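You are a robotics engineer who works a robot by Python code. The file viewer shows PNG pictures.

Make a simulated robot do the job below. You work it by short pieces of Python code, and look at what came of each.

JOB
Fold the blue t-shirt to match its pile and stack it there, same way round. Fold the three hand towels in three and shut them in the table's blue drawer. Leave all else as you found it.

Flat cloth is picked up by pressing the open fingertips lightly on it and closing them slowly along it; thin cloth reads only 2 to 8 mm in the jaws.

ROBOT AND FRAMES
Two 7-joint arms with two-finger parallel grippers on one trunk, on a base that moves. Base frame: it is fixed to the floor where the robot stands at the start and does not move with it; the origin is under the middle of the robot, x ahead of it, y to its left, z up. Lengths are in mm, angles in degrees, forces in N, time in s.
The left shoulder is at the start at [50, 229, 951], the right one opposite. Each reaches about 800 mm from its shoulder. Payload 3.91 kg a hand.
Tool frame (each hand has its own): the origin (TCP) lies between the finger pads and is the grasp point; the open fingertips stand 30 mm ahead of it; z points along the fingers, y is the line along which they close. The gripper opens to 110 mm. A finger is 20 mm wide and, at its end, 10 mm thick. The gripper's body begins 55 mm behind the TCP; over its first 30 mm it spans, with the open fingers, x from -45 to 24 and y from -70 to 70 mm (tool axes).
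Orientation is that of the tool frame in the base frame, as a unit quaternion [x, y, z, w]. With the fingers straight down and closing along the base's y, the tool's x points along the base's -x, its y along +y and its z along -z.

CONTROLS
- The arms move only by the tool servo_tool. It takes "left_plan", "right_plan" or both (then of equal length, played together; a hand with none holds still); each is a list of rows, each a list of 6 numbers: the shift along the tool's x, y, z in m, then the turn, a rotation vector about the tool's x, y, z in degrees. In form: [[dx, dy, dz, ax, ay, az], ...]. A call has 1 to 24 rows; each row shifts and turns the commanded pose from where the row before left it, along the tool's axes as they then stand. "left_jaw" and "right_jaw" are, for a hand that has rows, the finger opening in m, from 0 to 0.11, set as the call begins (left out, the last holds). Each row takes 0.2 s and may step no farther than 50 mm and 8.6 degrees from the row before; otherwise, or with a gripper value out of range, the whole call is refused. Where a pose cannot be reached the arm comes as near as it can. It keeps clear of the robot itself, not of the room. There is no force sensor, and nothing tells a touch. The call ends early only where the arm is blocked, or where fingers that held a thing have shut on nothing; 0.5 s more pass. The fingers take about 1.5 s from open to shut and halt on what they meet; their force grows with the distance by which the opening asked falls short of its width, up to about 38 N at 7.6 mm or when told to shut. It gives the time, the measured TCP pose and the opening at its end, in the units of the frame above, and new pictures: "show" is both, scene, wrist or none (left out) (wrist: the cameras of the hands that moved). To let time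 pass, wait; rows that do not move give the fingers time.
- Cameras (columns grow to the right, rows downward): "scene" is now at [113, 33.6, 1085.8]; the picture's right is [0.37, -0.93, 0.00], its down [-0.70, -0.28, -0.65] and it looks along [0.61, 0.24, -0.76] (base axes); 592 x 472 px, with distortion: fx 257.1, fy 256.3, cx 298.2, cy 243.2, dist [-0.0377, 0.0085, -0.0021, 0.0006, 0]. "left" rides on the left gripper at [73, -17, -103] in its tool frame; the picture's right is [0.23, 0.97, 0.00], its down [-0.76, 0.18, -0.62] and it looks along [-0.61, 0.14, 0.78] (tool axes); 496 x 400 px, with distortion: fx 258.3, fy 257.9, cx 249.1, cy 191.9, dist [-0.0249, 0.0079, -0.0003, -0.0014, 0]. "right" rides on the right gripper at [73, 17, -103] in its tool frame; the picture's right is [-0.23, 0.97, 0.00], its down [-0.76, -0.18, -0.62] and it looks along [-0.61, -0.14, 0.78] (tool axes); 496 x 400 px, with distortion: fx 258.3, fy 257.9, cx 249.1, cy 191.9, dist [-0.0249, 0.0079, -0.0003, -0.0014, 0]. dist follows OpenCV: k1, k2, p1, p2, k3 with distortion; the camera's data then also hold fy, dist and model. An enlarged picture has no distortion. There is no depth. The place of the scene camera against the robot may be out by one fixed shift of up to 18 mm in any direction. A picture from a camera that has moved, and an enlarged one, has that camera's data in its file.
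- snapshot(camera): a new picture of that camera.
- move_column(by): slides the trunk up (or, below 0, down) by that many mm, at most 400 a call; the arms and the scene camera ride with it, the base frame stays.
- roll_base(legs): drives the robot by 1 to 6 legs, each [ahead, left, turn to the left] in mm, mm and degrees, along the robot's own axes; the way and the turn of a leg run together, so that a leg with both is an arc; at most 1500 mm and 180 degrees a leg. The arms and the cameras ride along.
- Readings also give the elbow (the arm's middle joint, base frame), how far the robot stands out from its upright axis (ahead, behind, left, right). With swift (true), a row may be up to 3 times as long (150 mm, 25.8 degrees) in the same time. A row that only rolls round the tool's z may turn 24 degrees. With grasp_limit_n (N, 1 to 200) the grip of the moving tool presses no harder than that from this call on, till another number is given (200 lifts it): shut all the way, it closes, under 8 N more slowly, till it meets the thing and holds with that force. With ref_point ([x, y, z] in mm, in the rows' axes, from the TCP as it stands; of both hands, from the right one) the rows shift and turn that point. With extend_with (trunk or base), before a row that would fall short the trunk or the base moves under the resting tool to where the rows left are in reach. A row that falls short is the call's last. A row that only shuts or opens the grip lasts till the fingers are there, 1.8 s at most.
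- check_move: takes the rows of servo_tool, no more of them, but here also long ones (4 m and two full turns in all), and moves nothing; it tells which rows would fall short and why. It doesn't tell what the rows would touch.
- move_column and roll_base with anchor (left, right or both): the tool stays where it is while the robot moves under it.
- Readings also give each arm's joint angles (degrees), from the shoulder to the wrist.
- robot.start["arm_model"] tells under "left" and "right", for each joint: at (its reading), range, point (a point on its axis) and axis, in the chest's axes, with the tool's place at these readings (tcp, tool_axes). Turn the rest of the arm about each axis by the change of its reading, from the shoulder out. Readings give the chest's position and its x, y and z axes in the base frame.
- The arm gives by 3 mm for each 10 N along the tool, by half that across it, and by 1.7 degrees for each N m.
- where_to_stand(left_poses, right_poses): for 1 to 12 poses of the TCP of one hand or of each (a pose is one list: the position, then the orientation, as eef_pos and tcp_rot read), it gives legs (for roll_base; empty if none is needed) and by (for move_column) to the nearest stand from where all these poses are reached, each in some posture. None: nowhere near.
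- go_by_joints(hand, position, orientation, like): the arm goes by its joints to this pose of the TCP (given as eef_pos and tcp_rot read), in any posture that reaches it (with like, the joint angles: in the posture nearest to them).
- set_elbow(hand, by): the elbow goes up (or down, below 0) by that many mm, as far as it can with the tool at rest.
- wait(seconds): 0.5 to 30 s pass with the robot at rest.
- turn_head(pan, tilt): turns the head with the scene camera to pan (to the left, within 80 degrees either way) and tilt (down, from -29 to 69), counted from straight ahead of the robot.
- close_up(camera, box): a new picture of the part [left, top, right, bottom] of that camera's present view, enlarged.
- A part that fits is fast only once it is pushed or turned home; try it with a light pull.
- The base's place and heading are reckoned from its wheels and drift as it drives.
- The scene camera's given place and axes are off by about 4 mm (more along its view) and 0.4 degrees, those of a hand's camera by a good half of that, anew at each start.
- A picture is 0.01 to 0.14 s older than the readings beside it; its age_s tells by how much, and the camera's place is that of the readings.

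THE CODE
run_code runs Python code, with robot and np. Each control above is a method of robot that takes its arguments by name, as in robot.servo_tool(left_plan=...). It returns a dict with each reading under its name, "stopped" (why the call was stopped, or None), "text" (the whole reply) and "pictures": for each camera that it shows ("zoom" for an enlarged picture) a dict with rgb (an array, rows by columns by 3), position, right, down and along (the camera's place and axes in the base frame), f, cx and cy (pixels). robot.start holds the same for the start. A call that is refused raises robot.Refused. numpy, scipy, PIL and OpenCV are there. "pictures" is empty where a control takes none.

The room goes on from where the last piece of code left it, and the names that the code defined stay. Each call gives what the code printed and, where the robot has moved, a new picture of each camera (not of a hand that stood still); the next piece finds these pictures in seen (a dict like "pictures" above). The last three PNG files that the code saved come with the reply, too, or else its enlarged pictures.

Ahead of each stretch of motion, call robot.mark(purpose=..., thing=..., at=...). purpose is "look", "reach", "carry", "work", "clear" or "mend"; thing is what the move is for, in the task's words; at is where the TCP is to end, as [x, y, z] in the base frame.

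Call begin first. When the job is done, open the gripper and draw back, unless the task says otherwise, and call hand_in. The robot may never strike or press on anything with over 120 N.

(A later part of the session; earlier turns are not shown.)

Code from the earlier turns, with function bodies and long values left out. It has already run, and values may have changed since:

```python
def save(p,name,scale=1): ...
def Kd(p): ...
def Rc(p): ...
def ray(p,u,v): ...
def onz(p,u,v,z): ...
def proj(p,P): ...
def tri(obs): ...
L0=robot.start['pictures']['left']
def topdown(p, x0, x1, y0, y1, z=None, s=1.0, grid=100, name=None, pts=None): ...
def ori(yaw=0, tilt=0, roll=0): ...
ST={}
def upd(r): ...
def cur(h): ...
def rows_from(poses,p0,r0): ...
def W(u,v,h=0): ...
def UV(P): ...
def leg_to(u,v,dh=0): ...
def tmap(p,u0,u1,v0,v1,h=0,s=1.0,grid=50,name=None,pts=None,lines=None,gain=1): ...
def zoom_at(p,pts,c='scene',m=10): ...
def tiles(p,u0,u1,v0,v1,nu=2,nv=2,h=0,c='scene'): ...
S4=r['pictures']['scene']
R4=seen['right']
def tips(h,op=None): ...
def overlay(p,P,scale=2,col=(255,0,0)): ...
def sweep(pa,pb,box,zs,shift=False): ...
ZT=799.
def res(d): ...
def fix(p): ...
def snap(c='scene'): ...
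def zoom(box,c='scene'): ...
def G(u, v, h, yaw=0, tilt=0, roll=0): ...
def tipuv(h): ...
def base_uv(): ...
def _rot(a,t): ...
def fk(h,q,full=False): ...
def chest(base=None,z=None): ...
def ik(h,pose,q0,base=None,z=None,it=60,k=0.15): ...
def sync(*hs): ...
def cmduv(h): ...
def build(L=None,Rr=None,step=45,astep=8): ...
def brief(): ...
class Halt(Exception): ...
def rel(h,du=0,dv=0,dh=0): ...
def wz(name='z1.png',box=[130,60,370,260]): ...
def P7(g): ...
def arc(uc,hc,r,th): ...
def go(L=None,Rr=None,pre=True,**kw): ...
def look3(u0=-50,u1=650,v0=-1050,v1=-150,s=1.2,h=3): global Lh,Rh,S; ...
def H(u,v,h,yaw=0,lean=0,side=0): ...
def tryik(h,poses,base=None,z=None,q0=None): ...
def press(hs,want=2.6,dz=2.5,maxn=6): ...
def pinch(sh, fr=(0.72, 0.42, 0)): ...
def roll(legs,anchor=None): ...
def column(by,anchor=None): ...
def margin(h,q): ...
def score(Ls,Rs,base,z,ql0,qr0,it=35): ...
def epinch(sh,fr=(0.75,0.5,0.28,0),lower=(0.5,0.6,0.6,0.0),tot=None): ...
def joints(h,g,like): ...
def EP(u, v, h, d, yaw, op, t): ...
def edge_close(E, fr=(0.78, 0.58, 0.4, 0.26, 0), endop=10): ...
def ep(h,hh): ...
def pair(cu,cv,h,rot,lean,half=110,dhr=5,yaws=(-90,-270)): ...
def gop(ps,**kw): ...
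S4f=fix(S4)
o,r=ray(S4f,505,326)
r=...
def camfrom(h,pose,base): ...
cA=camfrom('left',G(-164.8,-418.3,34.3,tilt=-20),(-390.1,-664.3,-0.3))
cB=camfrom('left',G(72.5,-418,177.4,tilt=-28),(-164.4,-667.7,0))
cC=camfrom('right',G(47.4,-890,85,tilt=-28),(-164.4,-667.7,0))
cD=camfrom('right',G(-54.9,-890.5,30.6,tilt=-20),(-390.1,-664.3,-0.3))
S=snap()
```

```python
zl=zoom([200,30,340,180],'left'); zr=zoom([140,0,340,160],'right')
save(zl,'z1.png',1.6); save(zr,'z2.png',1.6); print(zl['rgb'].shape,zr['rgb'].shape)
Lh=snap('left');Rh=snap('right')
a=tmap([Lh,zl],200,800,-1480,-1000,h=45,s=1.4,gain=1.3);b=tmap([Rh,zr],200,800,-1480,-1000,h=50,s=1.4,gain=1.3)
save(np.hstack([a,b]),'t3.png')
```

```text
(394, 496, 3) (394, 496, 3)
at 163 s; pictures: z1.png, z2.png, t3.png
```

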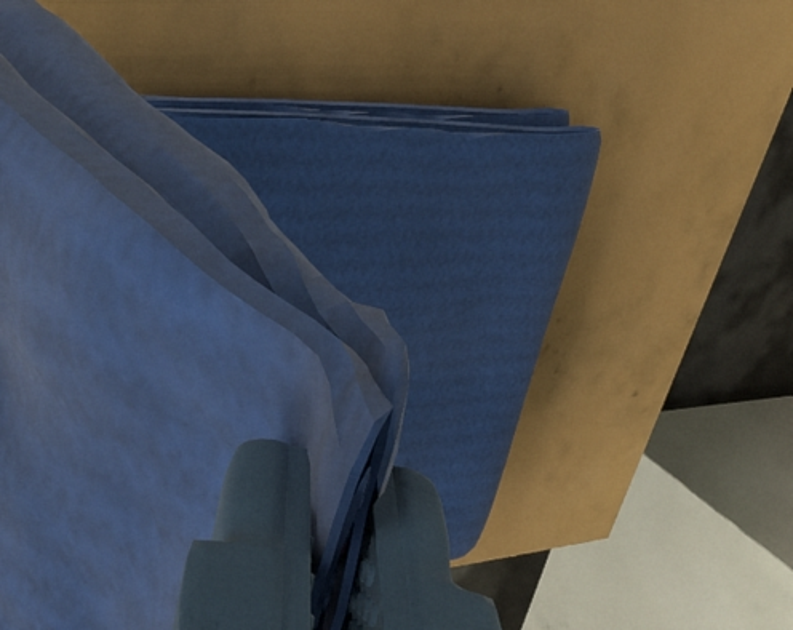

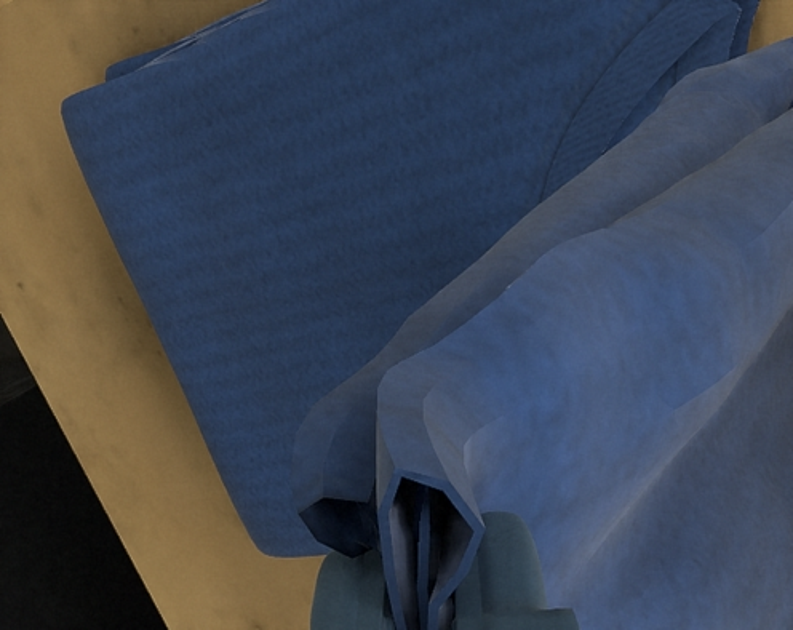

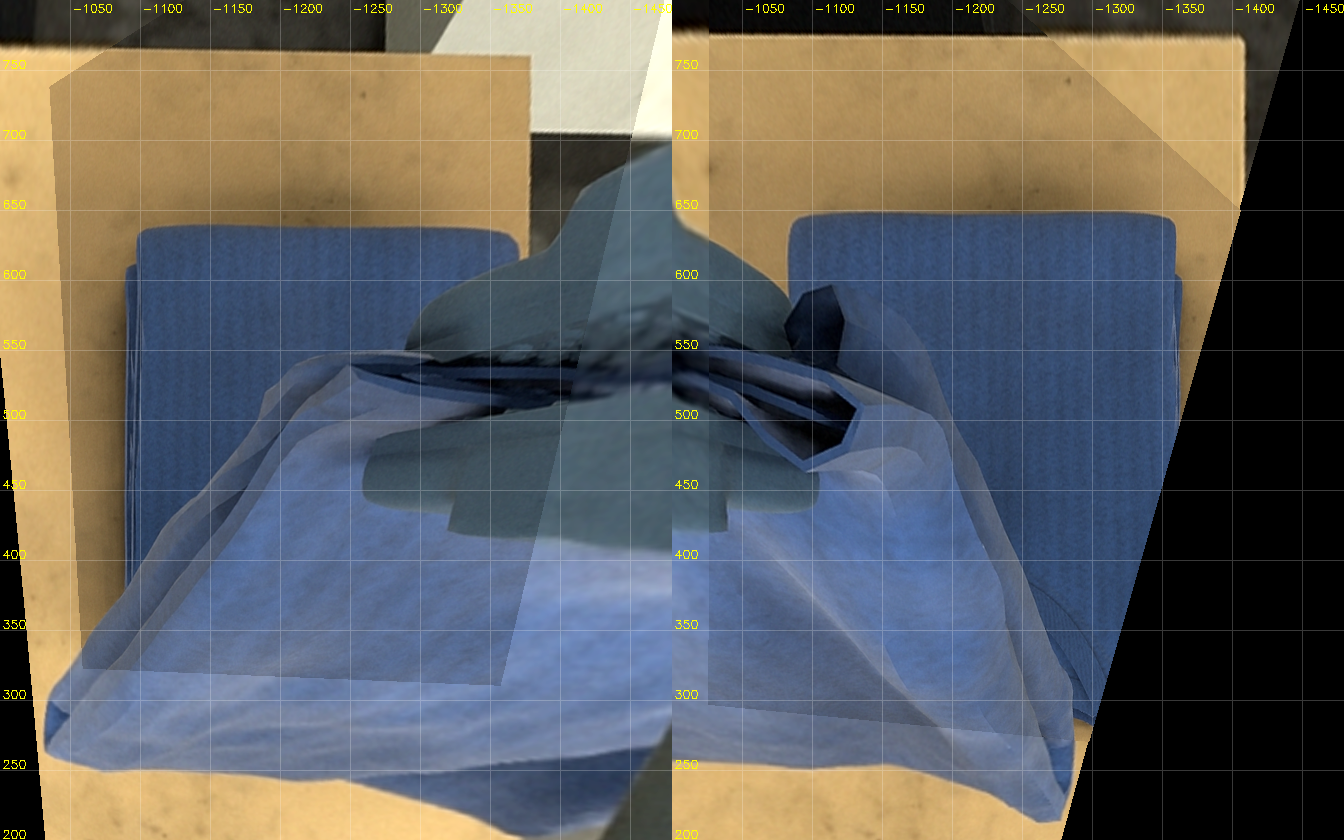

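```python
ps=[pair(420,-1210,402,-2,45),pair(608,-1226,385,0,62)]
robot.mark(purpose='carry',thing='blue t-shirt onto its pile',at=list(W(325,-1226,90)))
gop(ps,step=[30,22],astep=5)
S=snap();Lh=snap('left');Rh=snap('right')
Z=zoom([230,130,420,310]); save(Z,'z1.png',1.6)
tmap([S,Z],150,900,-1500,-950,h=50,s=1.3,name='t.png',gain=1.2);
```

```text
left tip [  607.1 -1115.9   384.9] cmd [  608. -1116.   385.] dang 0.3 open 6.7 q [104, 2, -98, 40, 56, -54, -32]
right tip [  607.8 -1334.5   390.6] cmd [  608. -1336.   390.] dang 0.4 open 7.6 q [102, 13, -92, 39, 69, -42, -59]
t 166.7 base [ -187.8 -1110. ] -5.4 chest z 1182.0 stopped None
at 168 s; pictures: scene, right, left, z1.png, t.png
```

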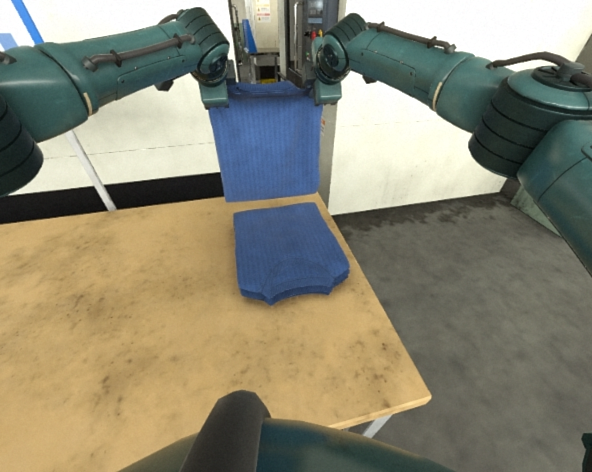

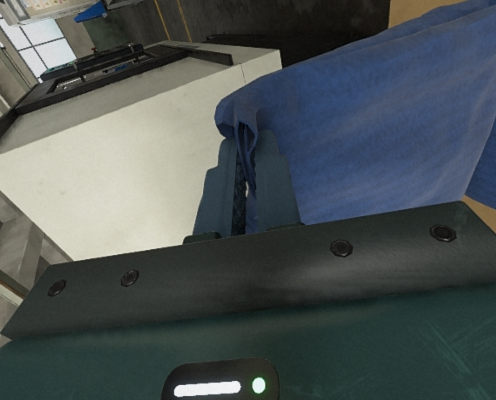

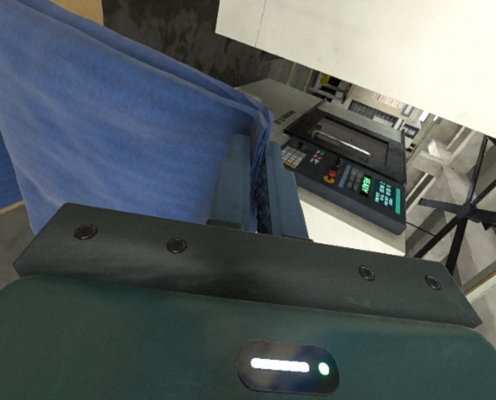

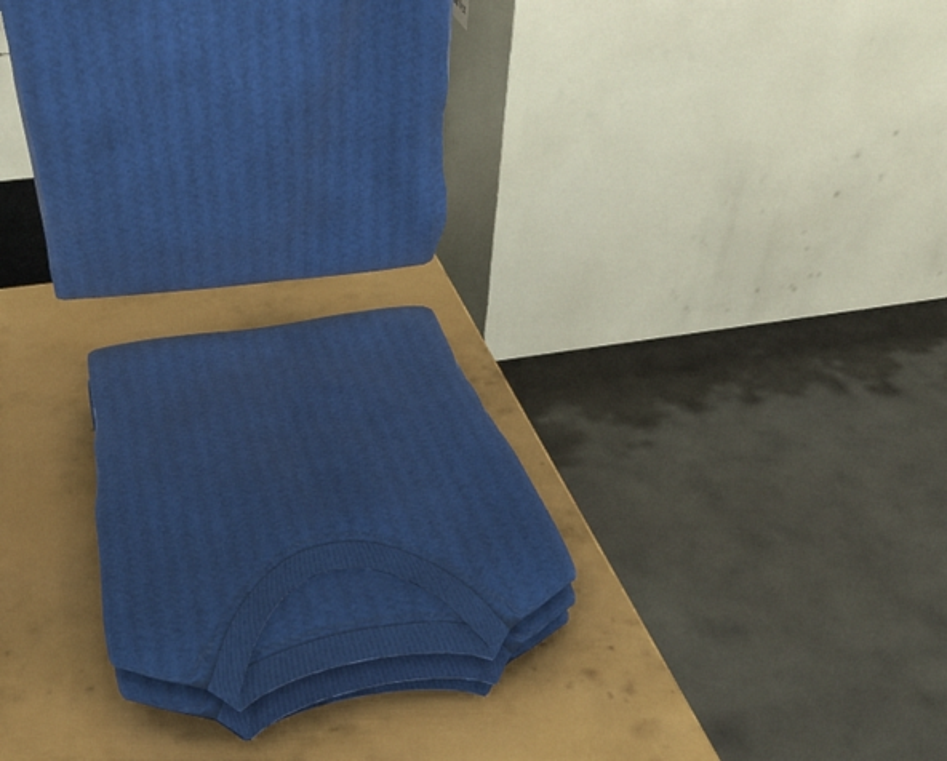

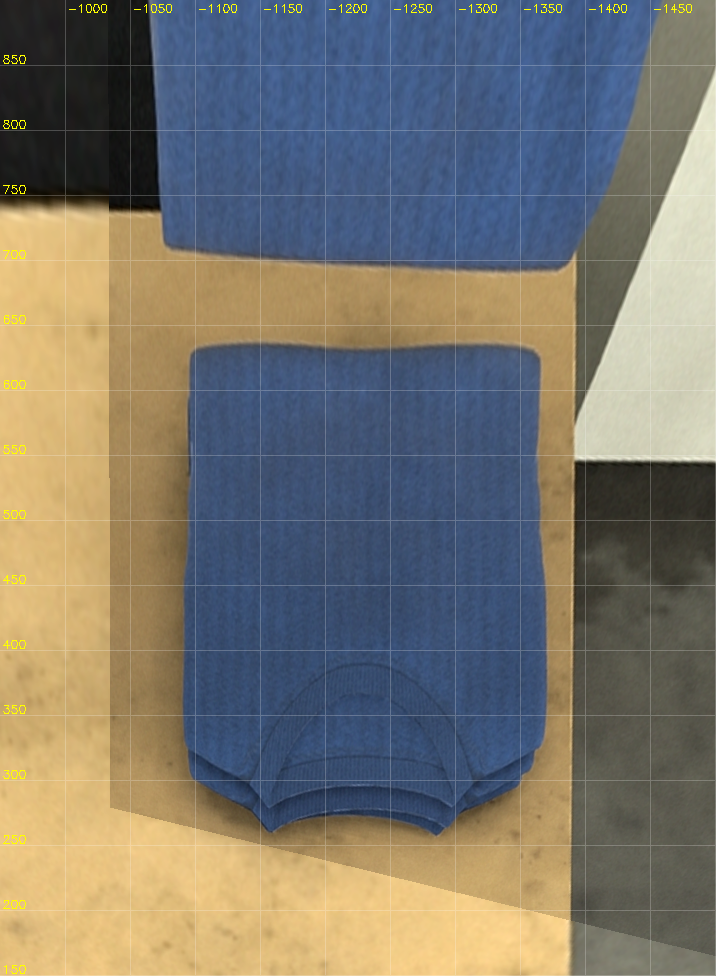

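```python
ps=[pair(610,-1230,354,0,62),pair(580,-1230,324,0,62),pair(450,-1230,192,0,62),pair(368,-1230,104,0,60),pair(349,-1230,76,0,58)]
gop(ps,step=[16,16,26,24,14],astep=5)
S=snap();Lh=snap('left');Rh=snap('right')
Z=zoom([190,170,410,340]); save(Z,'z2.png',1.6)
tmap([S,Z],150,900,-1500,-950,h=65,s=1.3,name='t.png',gain=1.2); wz(box=[0,0,496,280])
```

```text
left tip [  348.4 -1120.5    76.6] cmd [  349. -1120.    76.] dang 0.3 open 6.7 q [83, 15, -119, 104, 18, -83, 28]
right tip [  350.  -1339.5    80.9] cmd [  349. -1340.    81.] dang 0.5 open 7.6 q [73, 48, -106, 112, 3, -57, 6]
t 173.1 base [ -187.8 -1110. ] -5.4 chest z 1181.8 stopped None
at 176 s; pictures: scene, right, left, z2.png, t.png, z1.png
```

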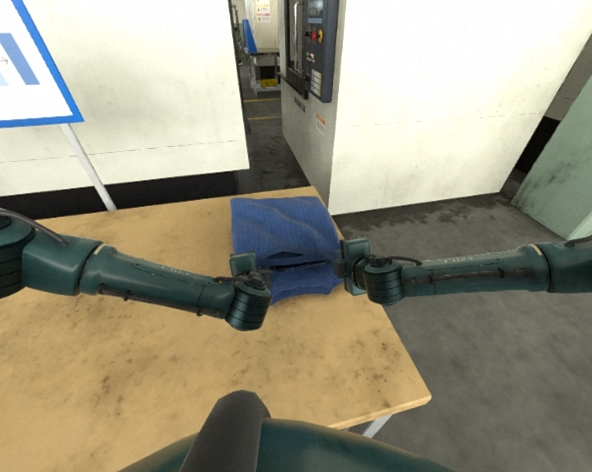

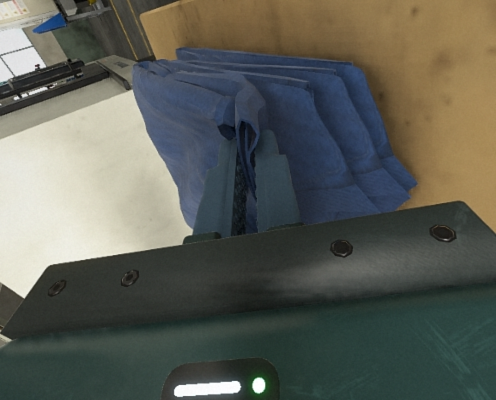

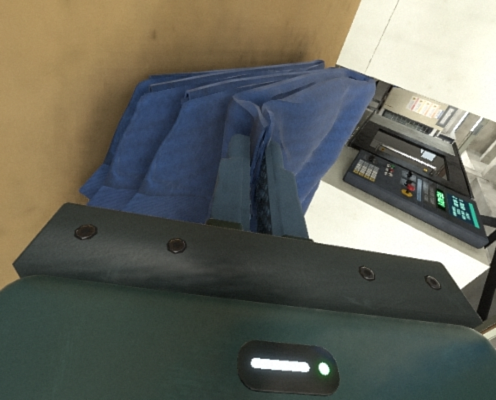

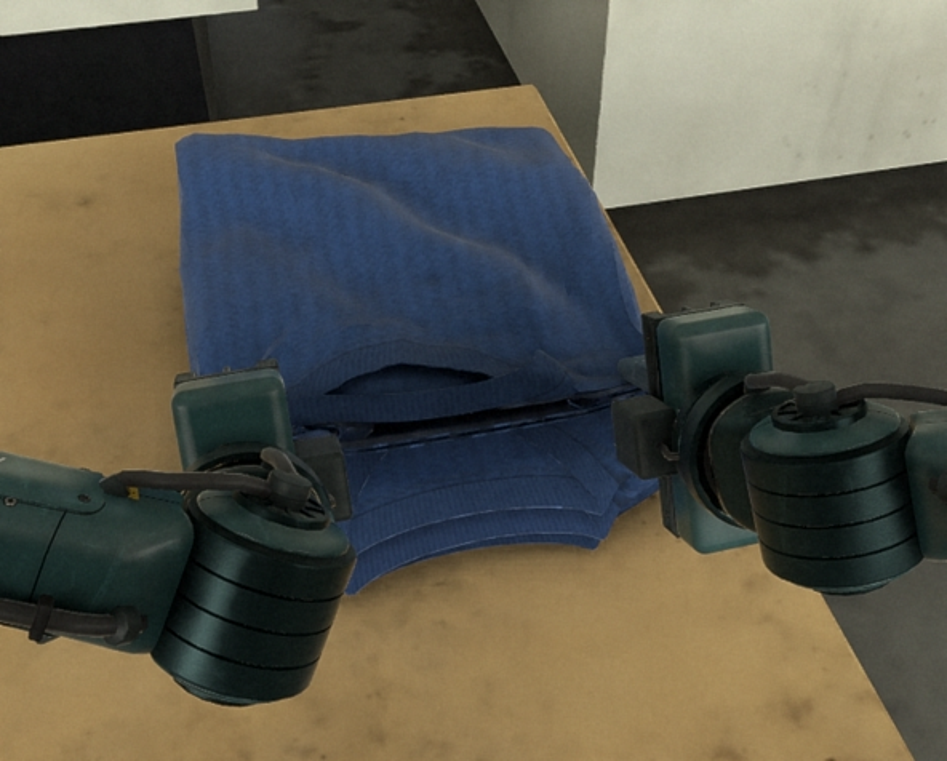

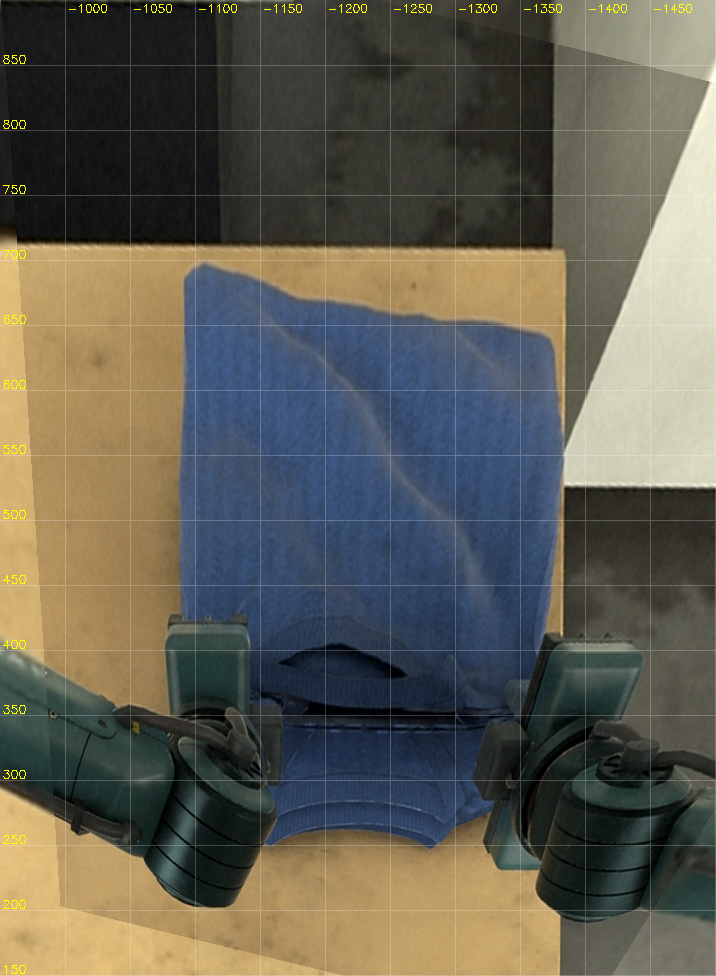

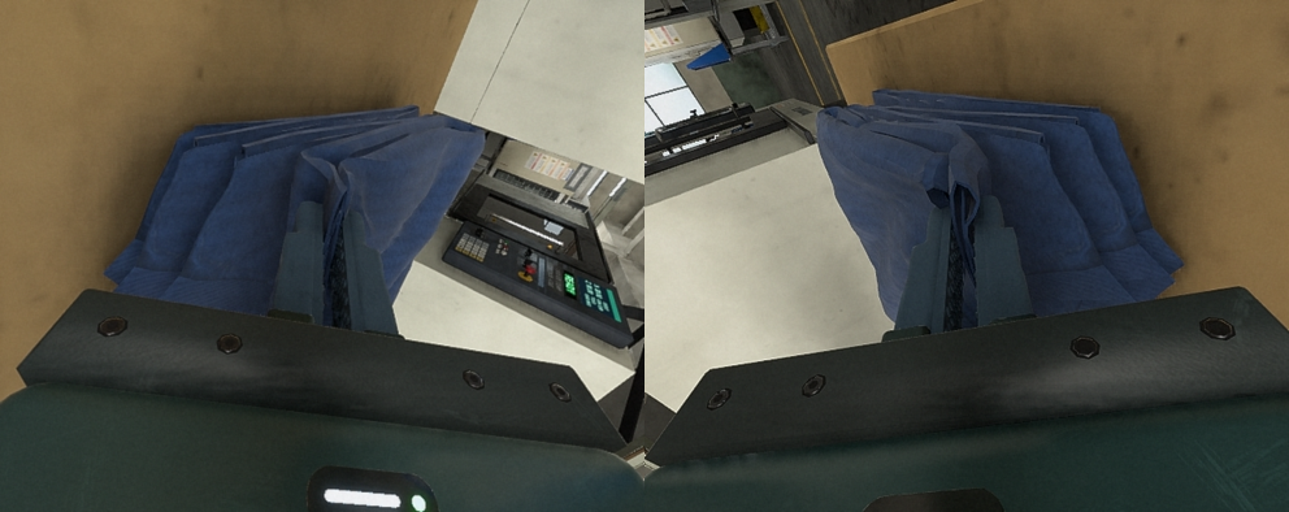

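```python
zl=zoom([280,30,400,130],'left'); zr=zoom([110,20,230,120],'right')
save(np.hstack([zl['rgb'],zr['rgb']]),'z1.png',1.4); print(zl['rgb'].shape)
for nm,p,uv,q,uv2 in [('farL',Z,(182/1.6,142/1.6),Lh,(375,82)),('farR',Z,(548/1.6,130/1.6),Rh,(133,68))]:
    X,e=tri([(p,*uv),(q,*uv2)]); print(nm,UV(X),e)
Z2=zoom([240,235,350,305]); save(Z2,'z2.png',1.8)
```

```text
(394, 496, 3)
farL [  625.2 -1102.5   101. ] [2.3, 2.3]
farR [  603.2 -1366.     87.7] [2.1, 2.1]
at 176 s; pictures: z1.png, z2.png
```

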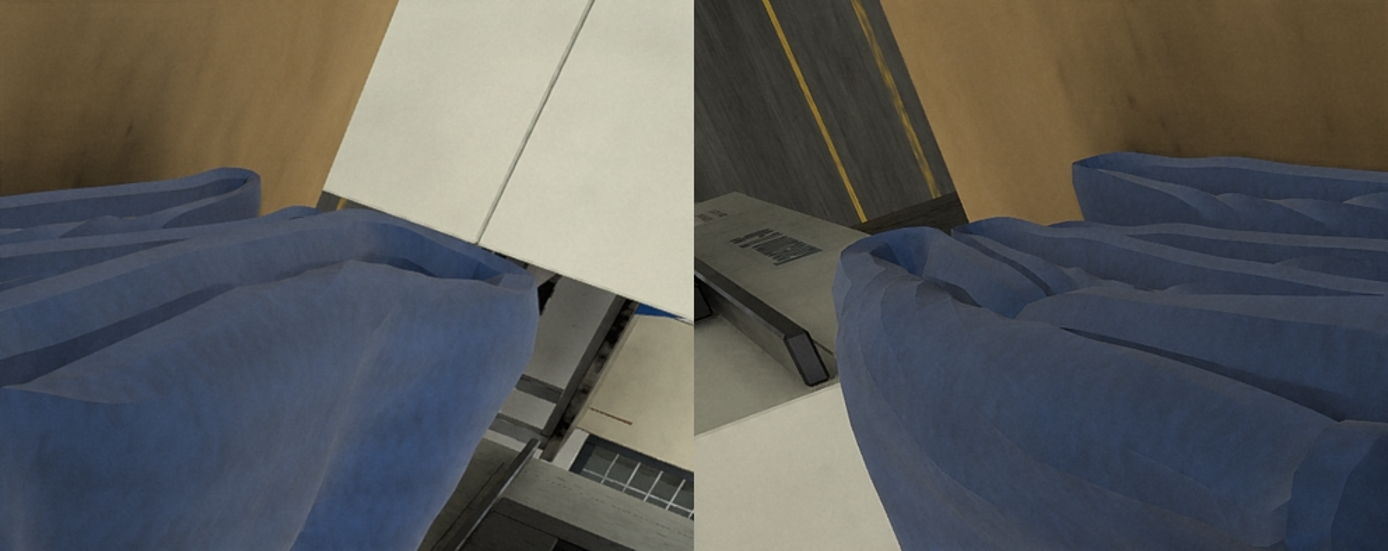

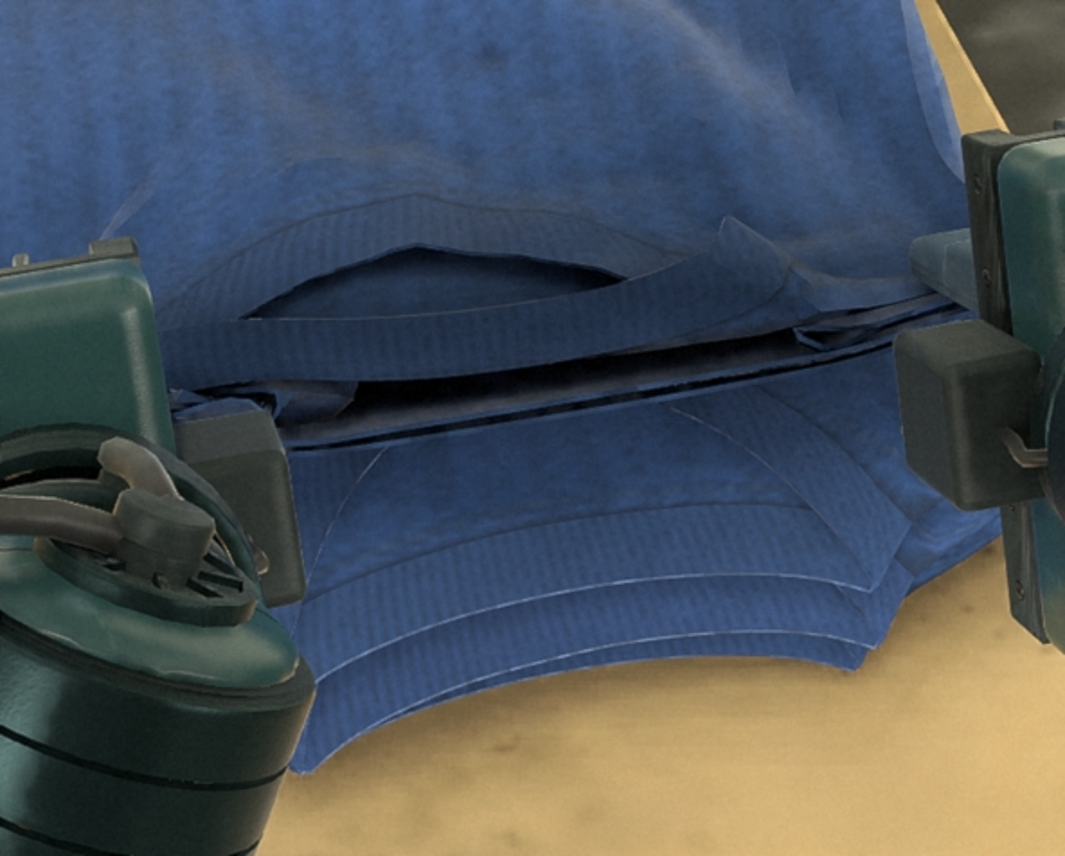

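```python
robot.mark(purpose='clear',thing='blue t-shirt on its pile',at=list(W(230,-1230,130)))
gop([pair(346,-1230,73,0,57),pair(343,-1230,73,0,55)],lj=26,rj=26,quiet=True)
gop([pair(312,-1230,72,0,46),pair(270,-1230,66,0,32),pair(235,-1230,110,0,20,half=150)],step=[12,14,30],astep=5)
S=snap();Lh=snap('left');Rh=snap('right')
Z=zoom([200,170,400,330]); save(Z,'z2.png',1.8)
tmap([S,Z],150,900,-1500,-950,h=70,s=1.3,name='t.png',gain=1.2); wz(box=[0,0,496,280])
```

```text
left tip [  234.8 -1079.5   110.9] cmd [  235. -1080.   110.] dang 0.3 open 25.8 q [90, 29, -103, 120, 64, -81, 10]
right tip [  235.7 -1378.9   115.3] cmd [  235. -1380.   115.] dang 0.3 open 25.6 q [93, 59, -106, 122, 66, -68, -27]
t 179.5 base [ -187.8 -1110. ] -5.4 chest z 1182.2 stopped None
at 180 s; pictures: scene, right, left, z2.png, t.png, z1.png
```

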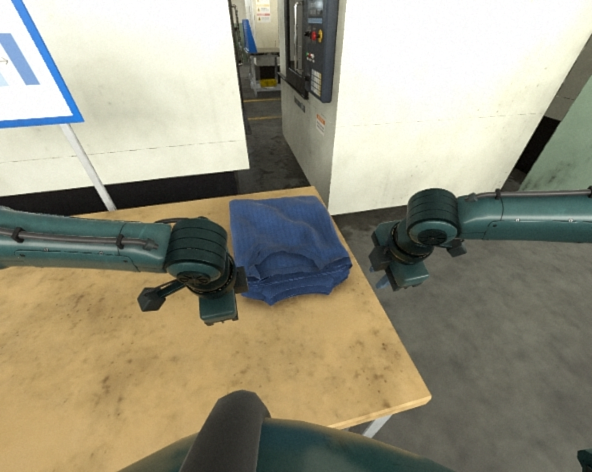

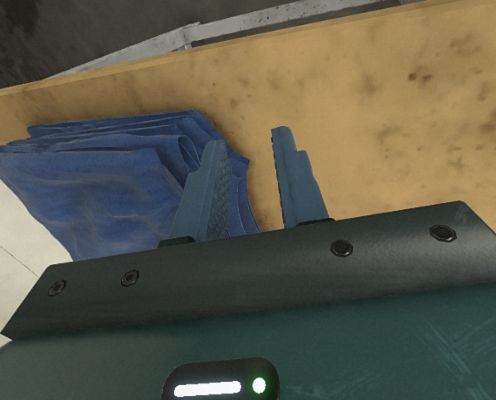

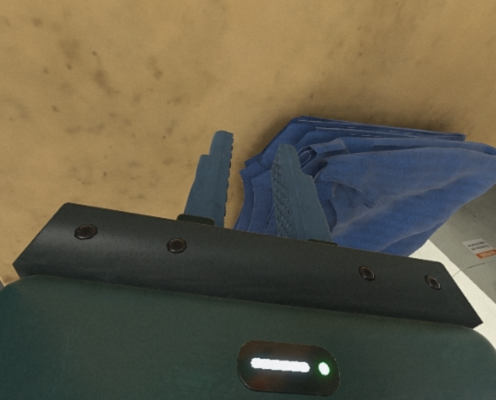

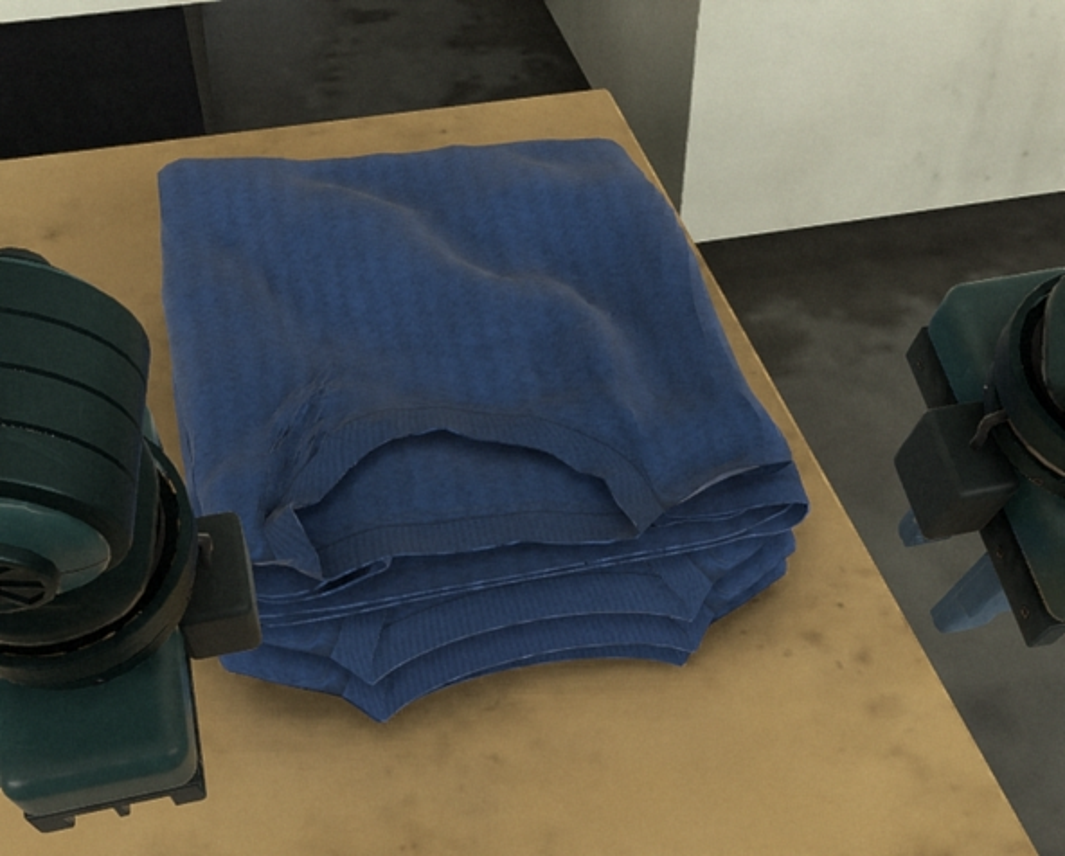

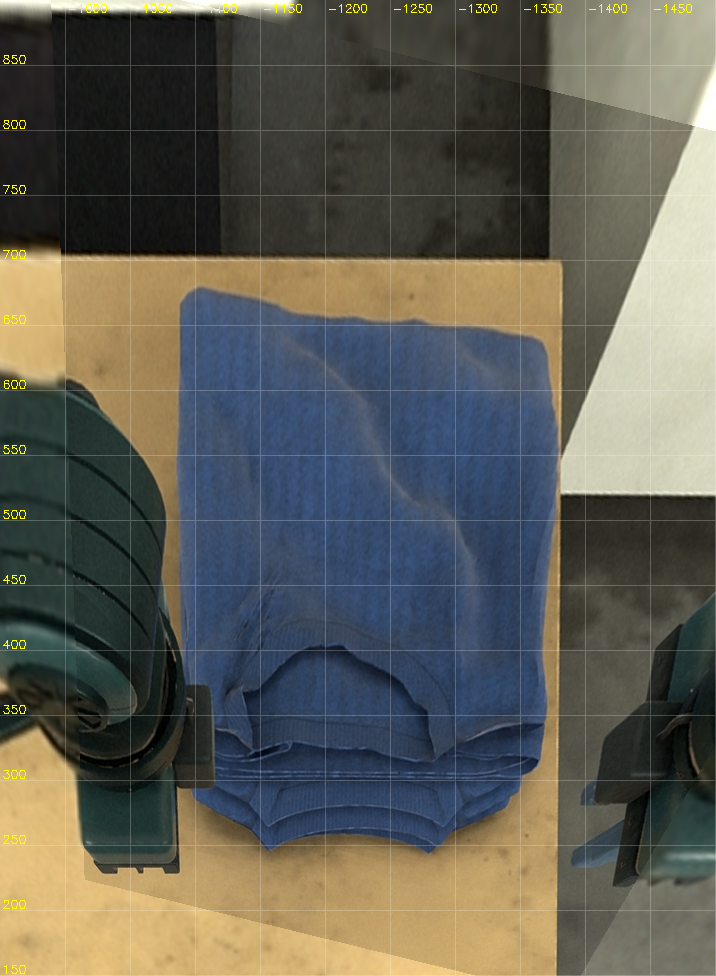

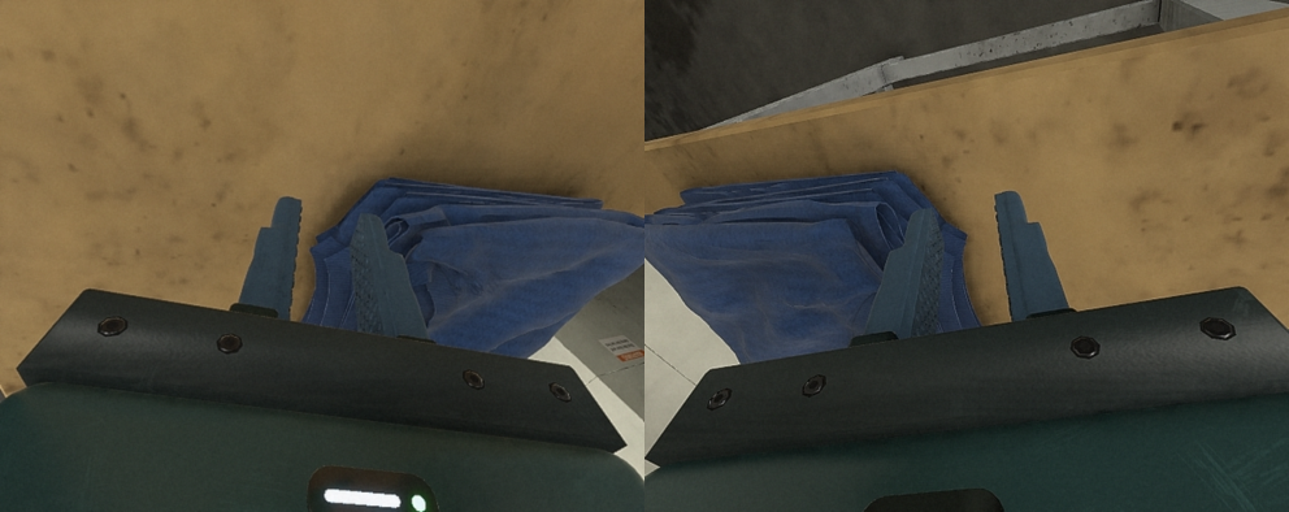

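```python
zl=zoom([230,100,496,260],'left'); zr=zoom([0,90,266,250],'right')
save(zl,'z1.png',2); save(zr,'z3.png',2)
Z2=zoom([232,235,362,315]); save(Z2,'z2.png',1.8)
```

```text
at 180 s; pictures: z1.png, z3.png, z2.png
```

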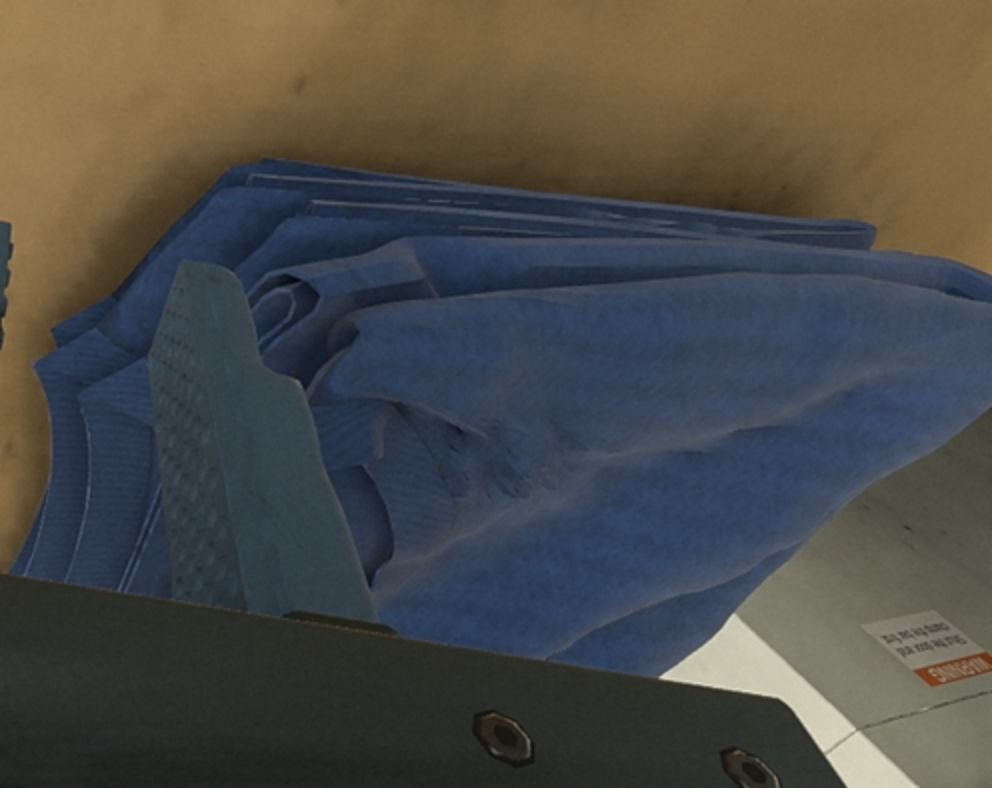

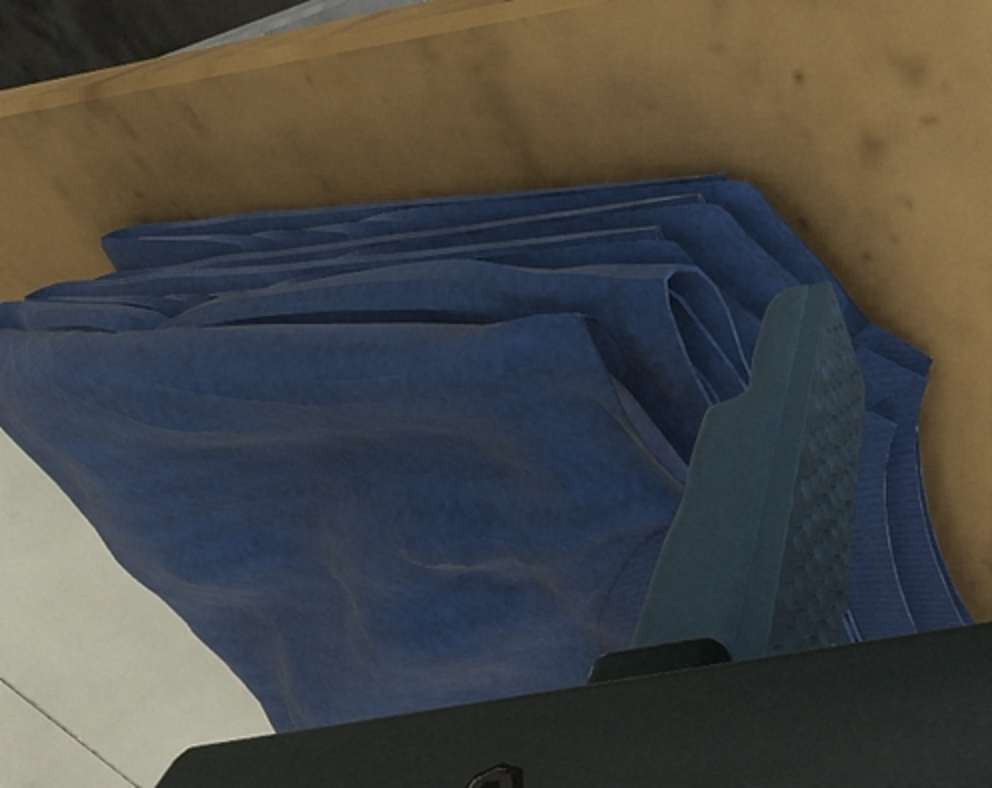

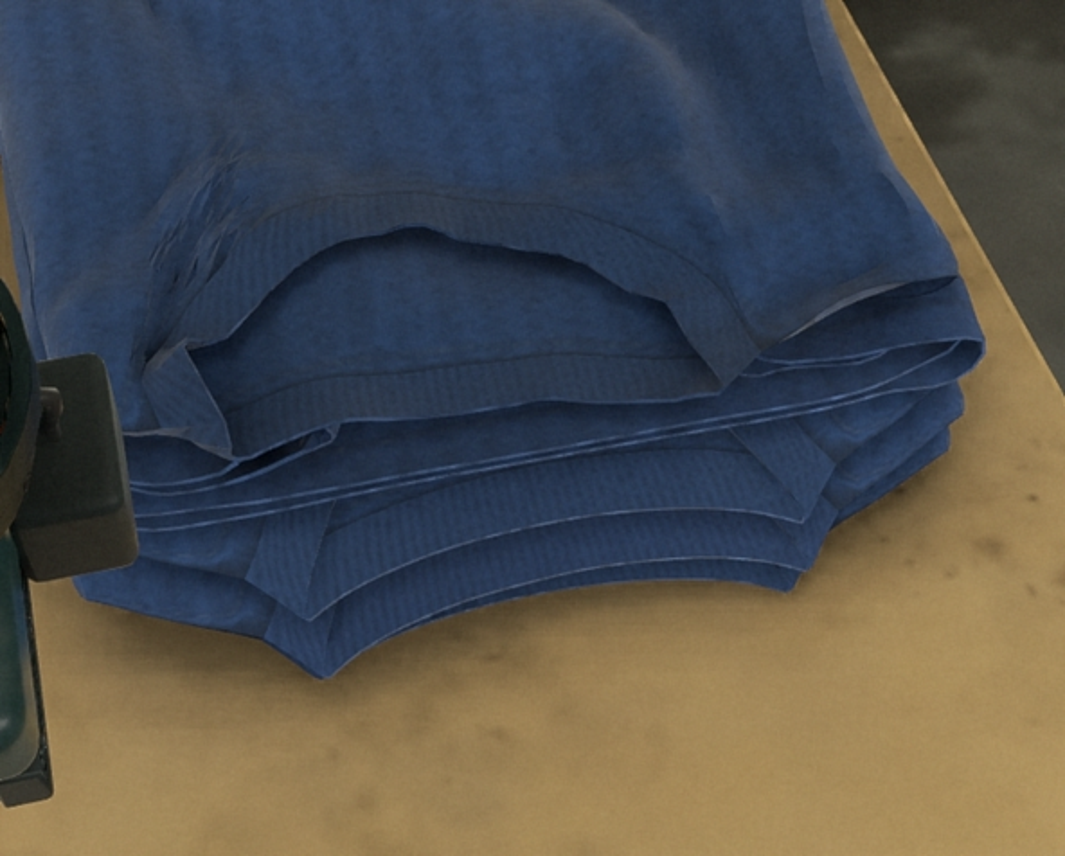

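```python
for nm,a,b in [('hemR',(982,345),(672,268)),('shR',(957,275),(583,315)),('pile3 shR',(964,410),(680,245)),('pile3 tipR',(803,520),(895,425)),('pile1 tipR',(790,590),(932,360))]:
    X,e=tri([(Z2,a[0]/1.8,a[1]/1.8),(zr,b[0]/2,b[1]/2)]); print(nm,UV(X),e)
for nm,a,b in [('pile3 tipL',(313,618),(80,393)),('pile2 tipL',(322,678),(35,365)),('collar kinkL',(187,340),(378,455)),('neck low',(415,228),(370,585))]:
    X,e=tri([(Z2,a[0]/1.8,a[1]/1.8),(zl,b[0]/2,b[1]/2)]); print(nm,UV(X),e)
for nm,a in [('tipL',(235,457)),('tipR',(720,393))]:
    print(nm,[UV(onz(Z2,a[0]/1.8,a[1]/1.8,ZT+h)) for h in (65,75,85)])
for nm,p,uv,q,uv2 in [('farR',Z,(615/1.8,142/1.8),Rh,(0,150))]:
    X,e=tri([(p,*uv),(q,*uv2)]); print(nm,UV(X),e)
```

```text
hemR [  319.5 -1365.9    67.1] [2.3, 2.3]
shR [  336.  -1362.8    82.3] [3.1, 3.1]
pile3 shR [  322.8 -1363.4    46.2] [9.7, 9.7]
pile3 tipR [  288.8 -1301.2    41.5] [2.3, 2.3]
pile1 tipR [  290.  -1300.3     7.1] [2.4, 2.4]
pile3 tipL [  284.3 -1158.1    41.3] [1.5, 1.5]
pile2 tipL [  274.7 -1158.     27.5] [0.9, 0.9]
collar kinkL [  342.6 -1137.3    96.3] [2.7, 2.7]
neck low [  387.  -1209.5    82.5] [1.9, 1.9]
tipL [array([  328.1, -1144.7,    65. ]), array([  319.5, -1144.6,    75. ]), array([  310.9, -1144.4,    85. ])]
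tipR [array([  318.6, -1284.8,    65. ]), array([  310.1, -1281.5,    75. ]), array([  301.7, -1278.3,    85. ])]
farR [  618.2 -1362.3    77.1] [2.5, 2.5]
at 180 s; pictures: none, as the robot has not moved
```

```python
robot.mark(purpose='work',thing='blue t-shirt: smooth the top layer on the pile',at=list(W(315,-1122,95)))
go(L=[H(335,-1120,115,-90,5),H(341,-1122,85,-90,3),H(341,-1122,63,-90,3)],Rr=[H(340,-1328,118,-270,5),H(350,-1325,88,-270,3),H(350,-1325,68,-270,3)],lj=4,rj=4,step=[35,15,8])
wz(box=[60,20,440,260])
```

```text
left tip [  340.4 -1122.1    64. ] cmd [  341. -1122.    63.] dang 0.4 open 3.4 q [83, 14, -98, 74, 84, -77, -24]
right tip [  350.9 -1324.3    68.2] cmd [  350. -1325.    68.] dang 0.2 open 3.2 q [88, 28, -104, 74, 90, -72, -49]
t 182.0 base [ -187.8 -1110. ] -5.4 chest z 1180.3 stopped None
at 183 s; pictures: scene, right, left, z1.png
```

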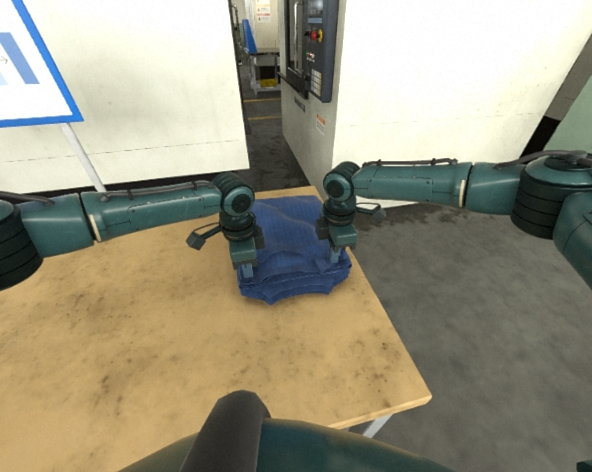

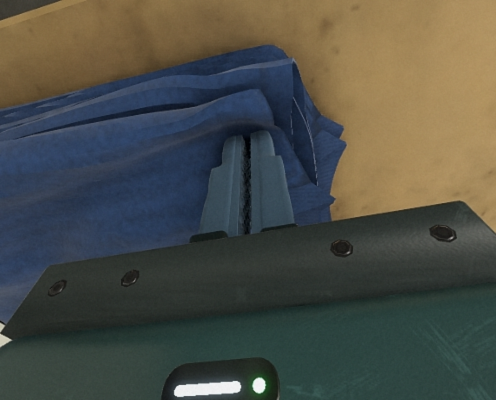

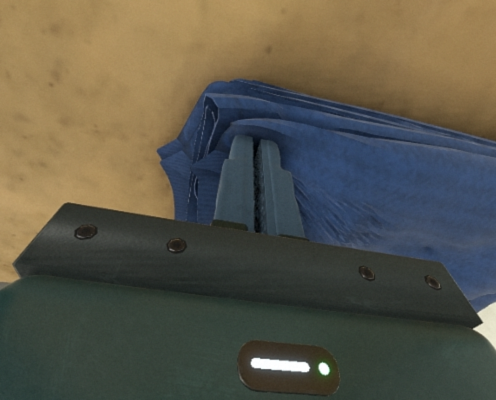

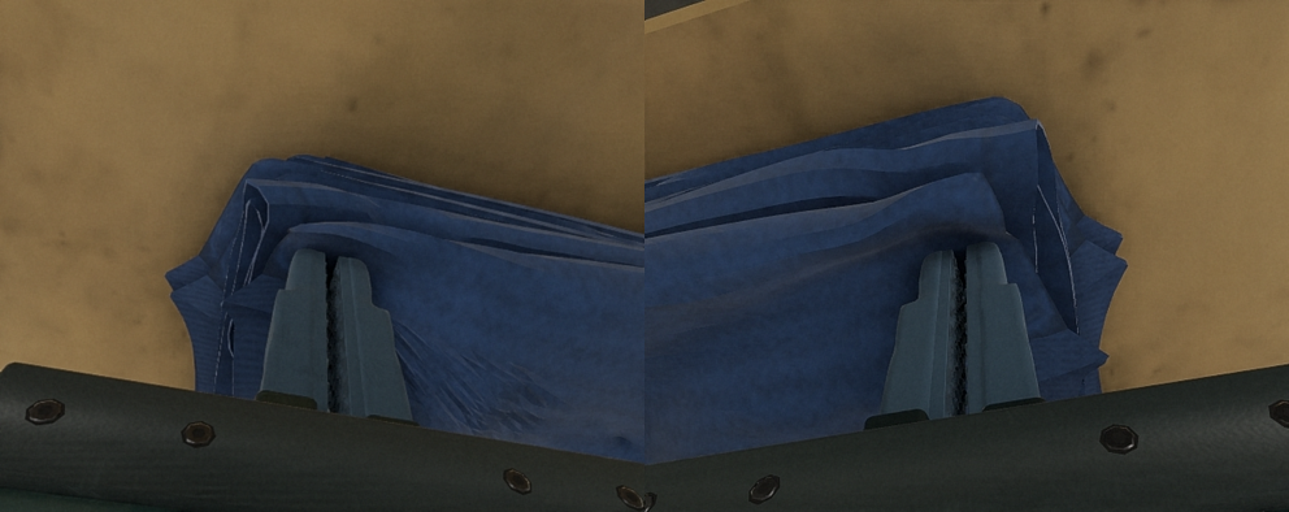

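```python
go(L=[H(338,-1122,59,-90,3),H(317,-1122,58,-90,3)],Rr=[H(347,-1325,63,-270,3),H(328,-1325,62,-270,3)],step=[6,7])
wz(box=[60,20,440,260])
robot.mark(purpose='clear',thing='blue t-shirt on its pile',at=list(W(240,-1050,170)))
go(L=[H(316,-1122,92,-90,3),H(250,-1020,160,-60,0)],Rr=[H(327,-1325,96,-270,3),H(250,-1400,165,-310,0)],step=[15,40])
S=snap();Lh=snap('left');Rh=snap('right')
Z=zoom([200,170,400,330]); save(Z,'z2.png',1.8)
tmap([S,Z],150,900,-1500,-950,h=72,s=1.3,name='t.png',gain=1.2);
```

```text
left tip [  317.7 -1121.4    58.2] cmd [  317. -1122.    58.] dang 0.2 open 3.4 q [83, 16, -100, 80, 83, -76, -19]
right tip [  328.6 -1324.4    62.4] cmd [  328. -1325.    62.] dang 0.2 open 3.2 q [88, 31, -105, 81, 88, -71, -45]
t 188.5 base [ -187.8 -1110. ] -5.4 chest z 1182.1 stopped None
left tip [  249.7 -1019.9   161. ] cmd [  250. -1020.   160.] dang 0.4 open 3.4 q [93, 39, -94, 108, 92, -87, 15]
right tip [  250.3 -1398.7   165.7] cmd [  250. -1400.   165.] dang 0.4 open 3.2 q [100, 51, -102, 102, 95, -84, -6]
t 191.6 base [ -187.8 -1110. ] -5.4 chest z 1181.2 stopped None
at 192 s; pictures: scene, right, left, z1.png, z2.png, t.png
```

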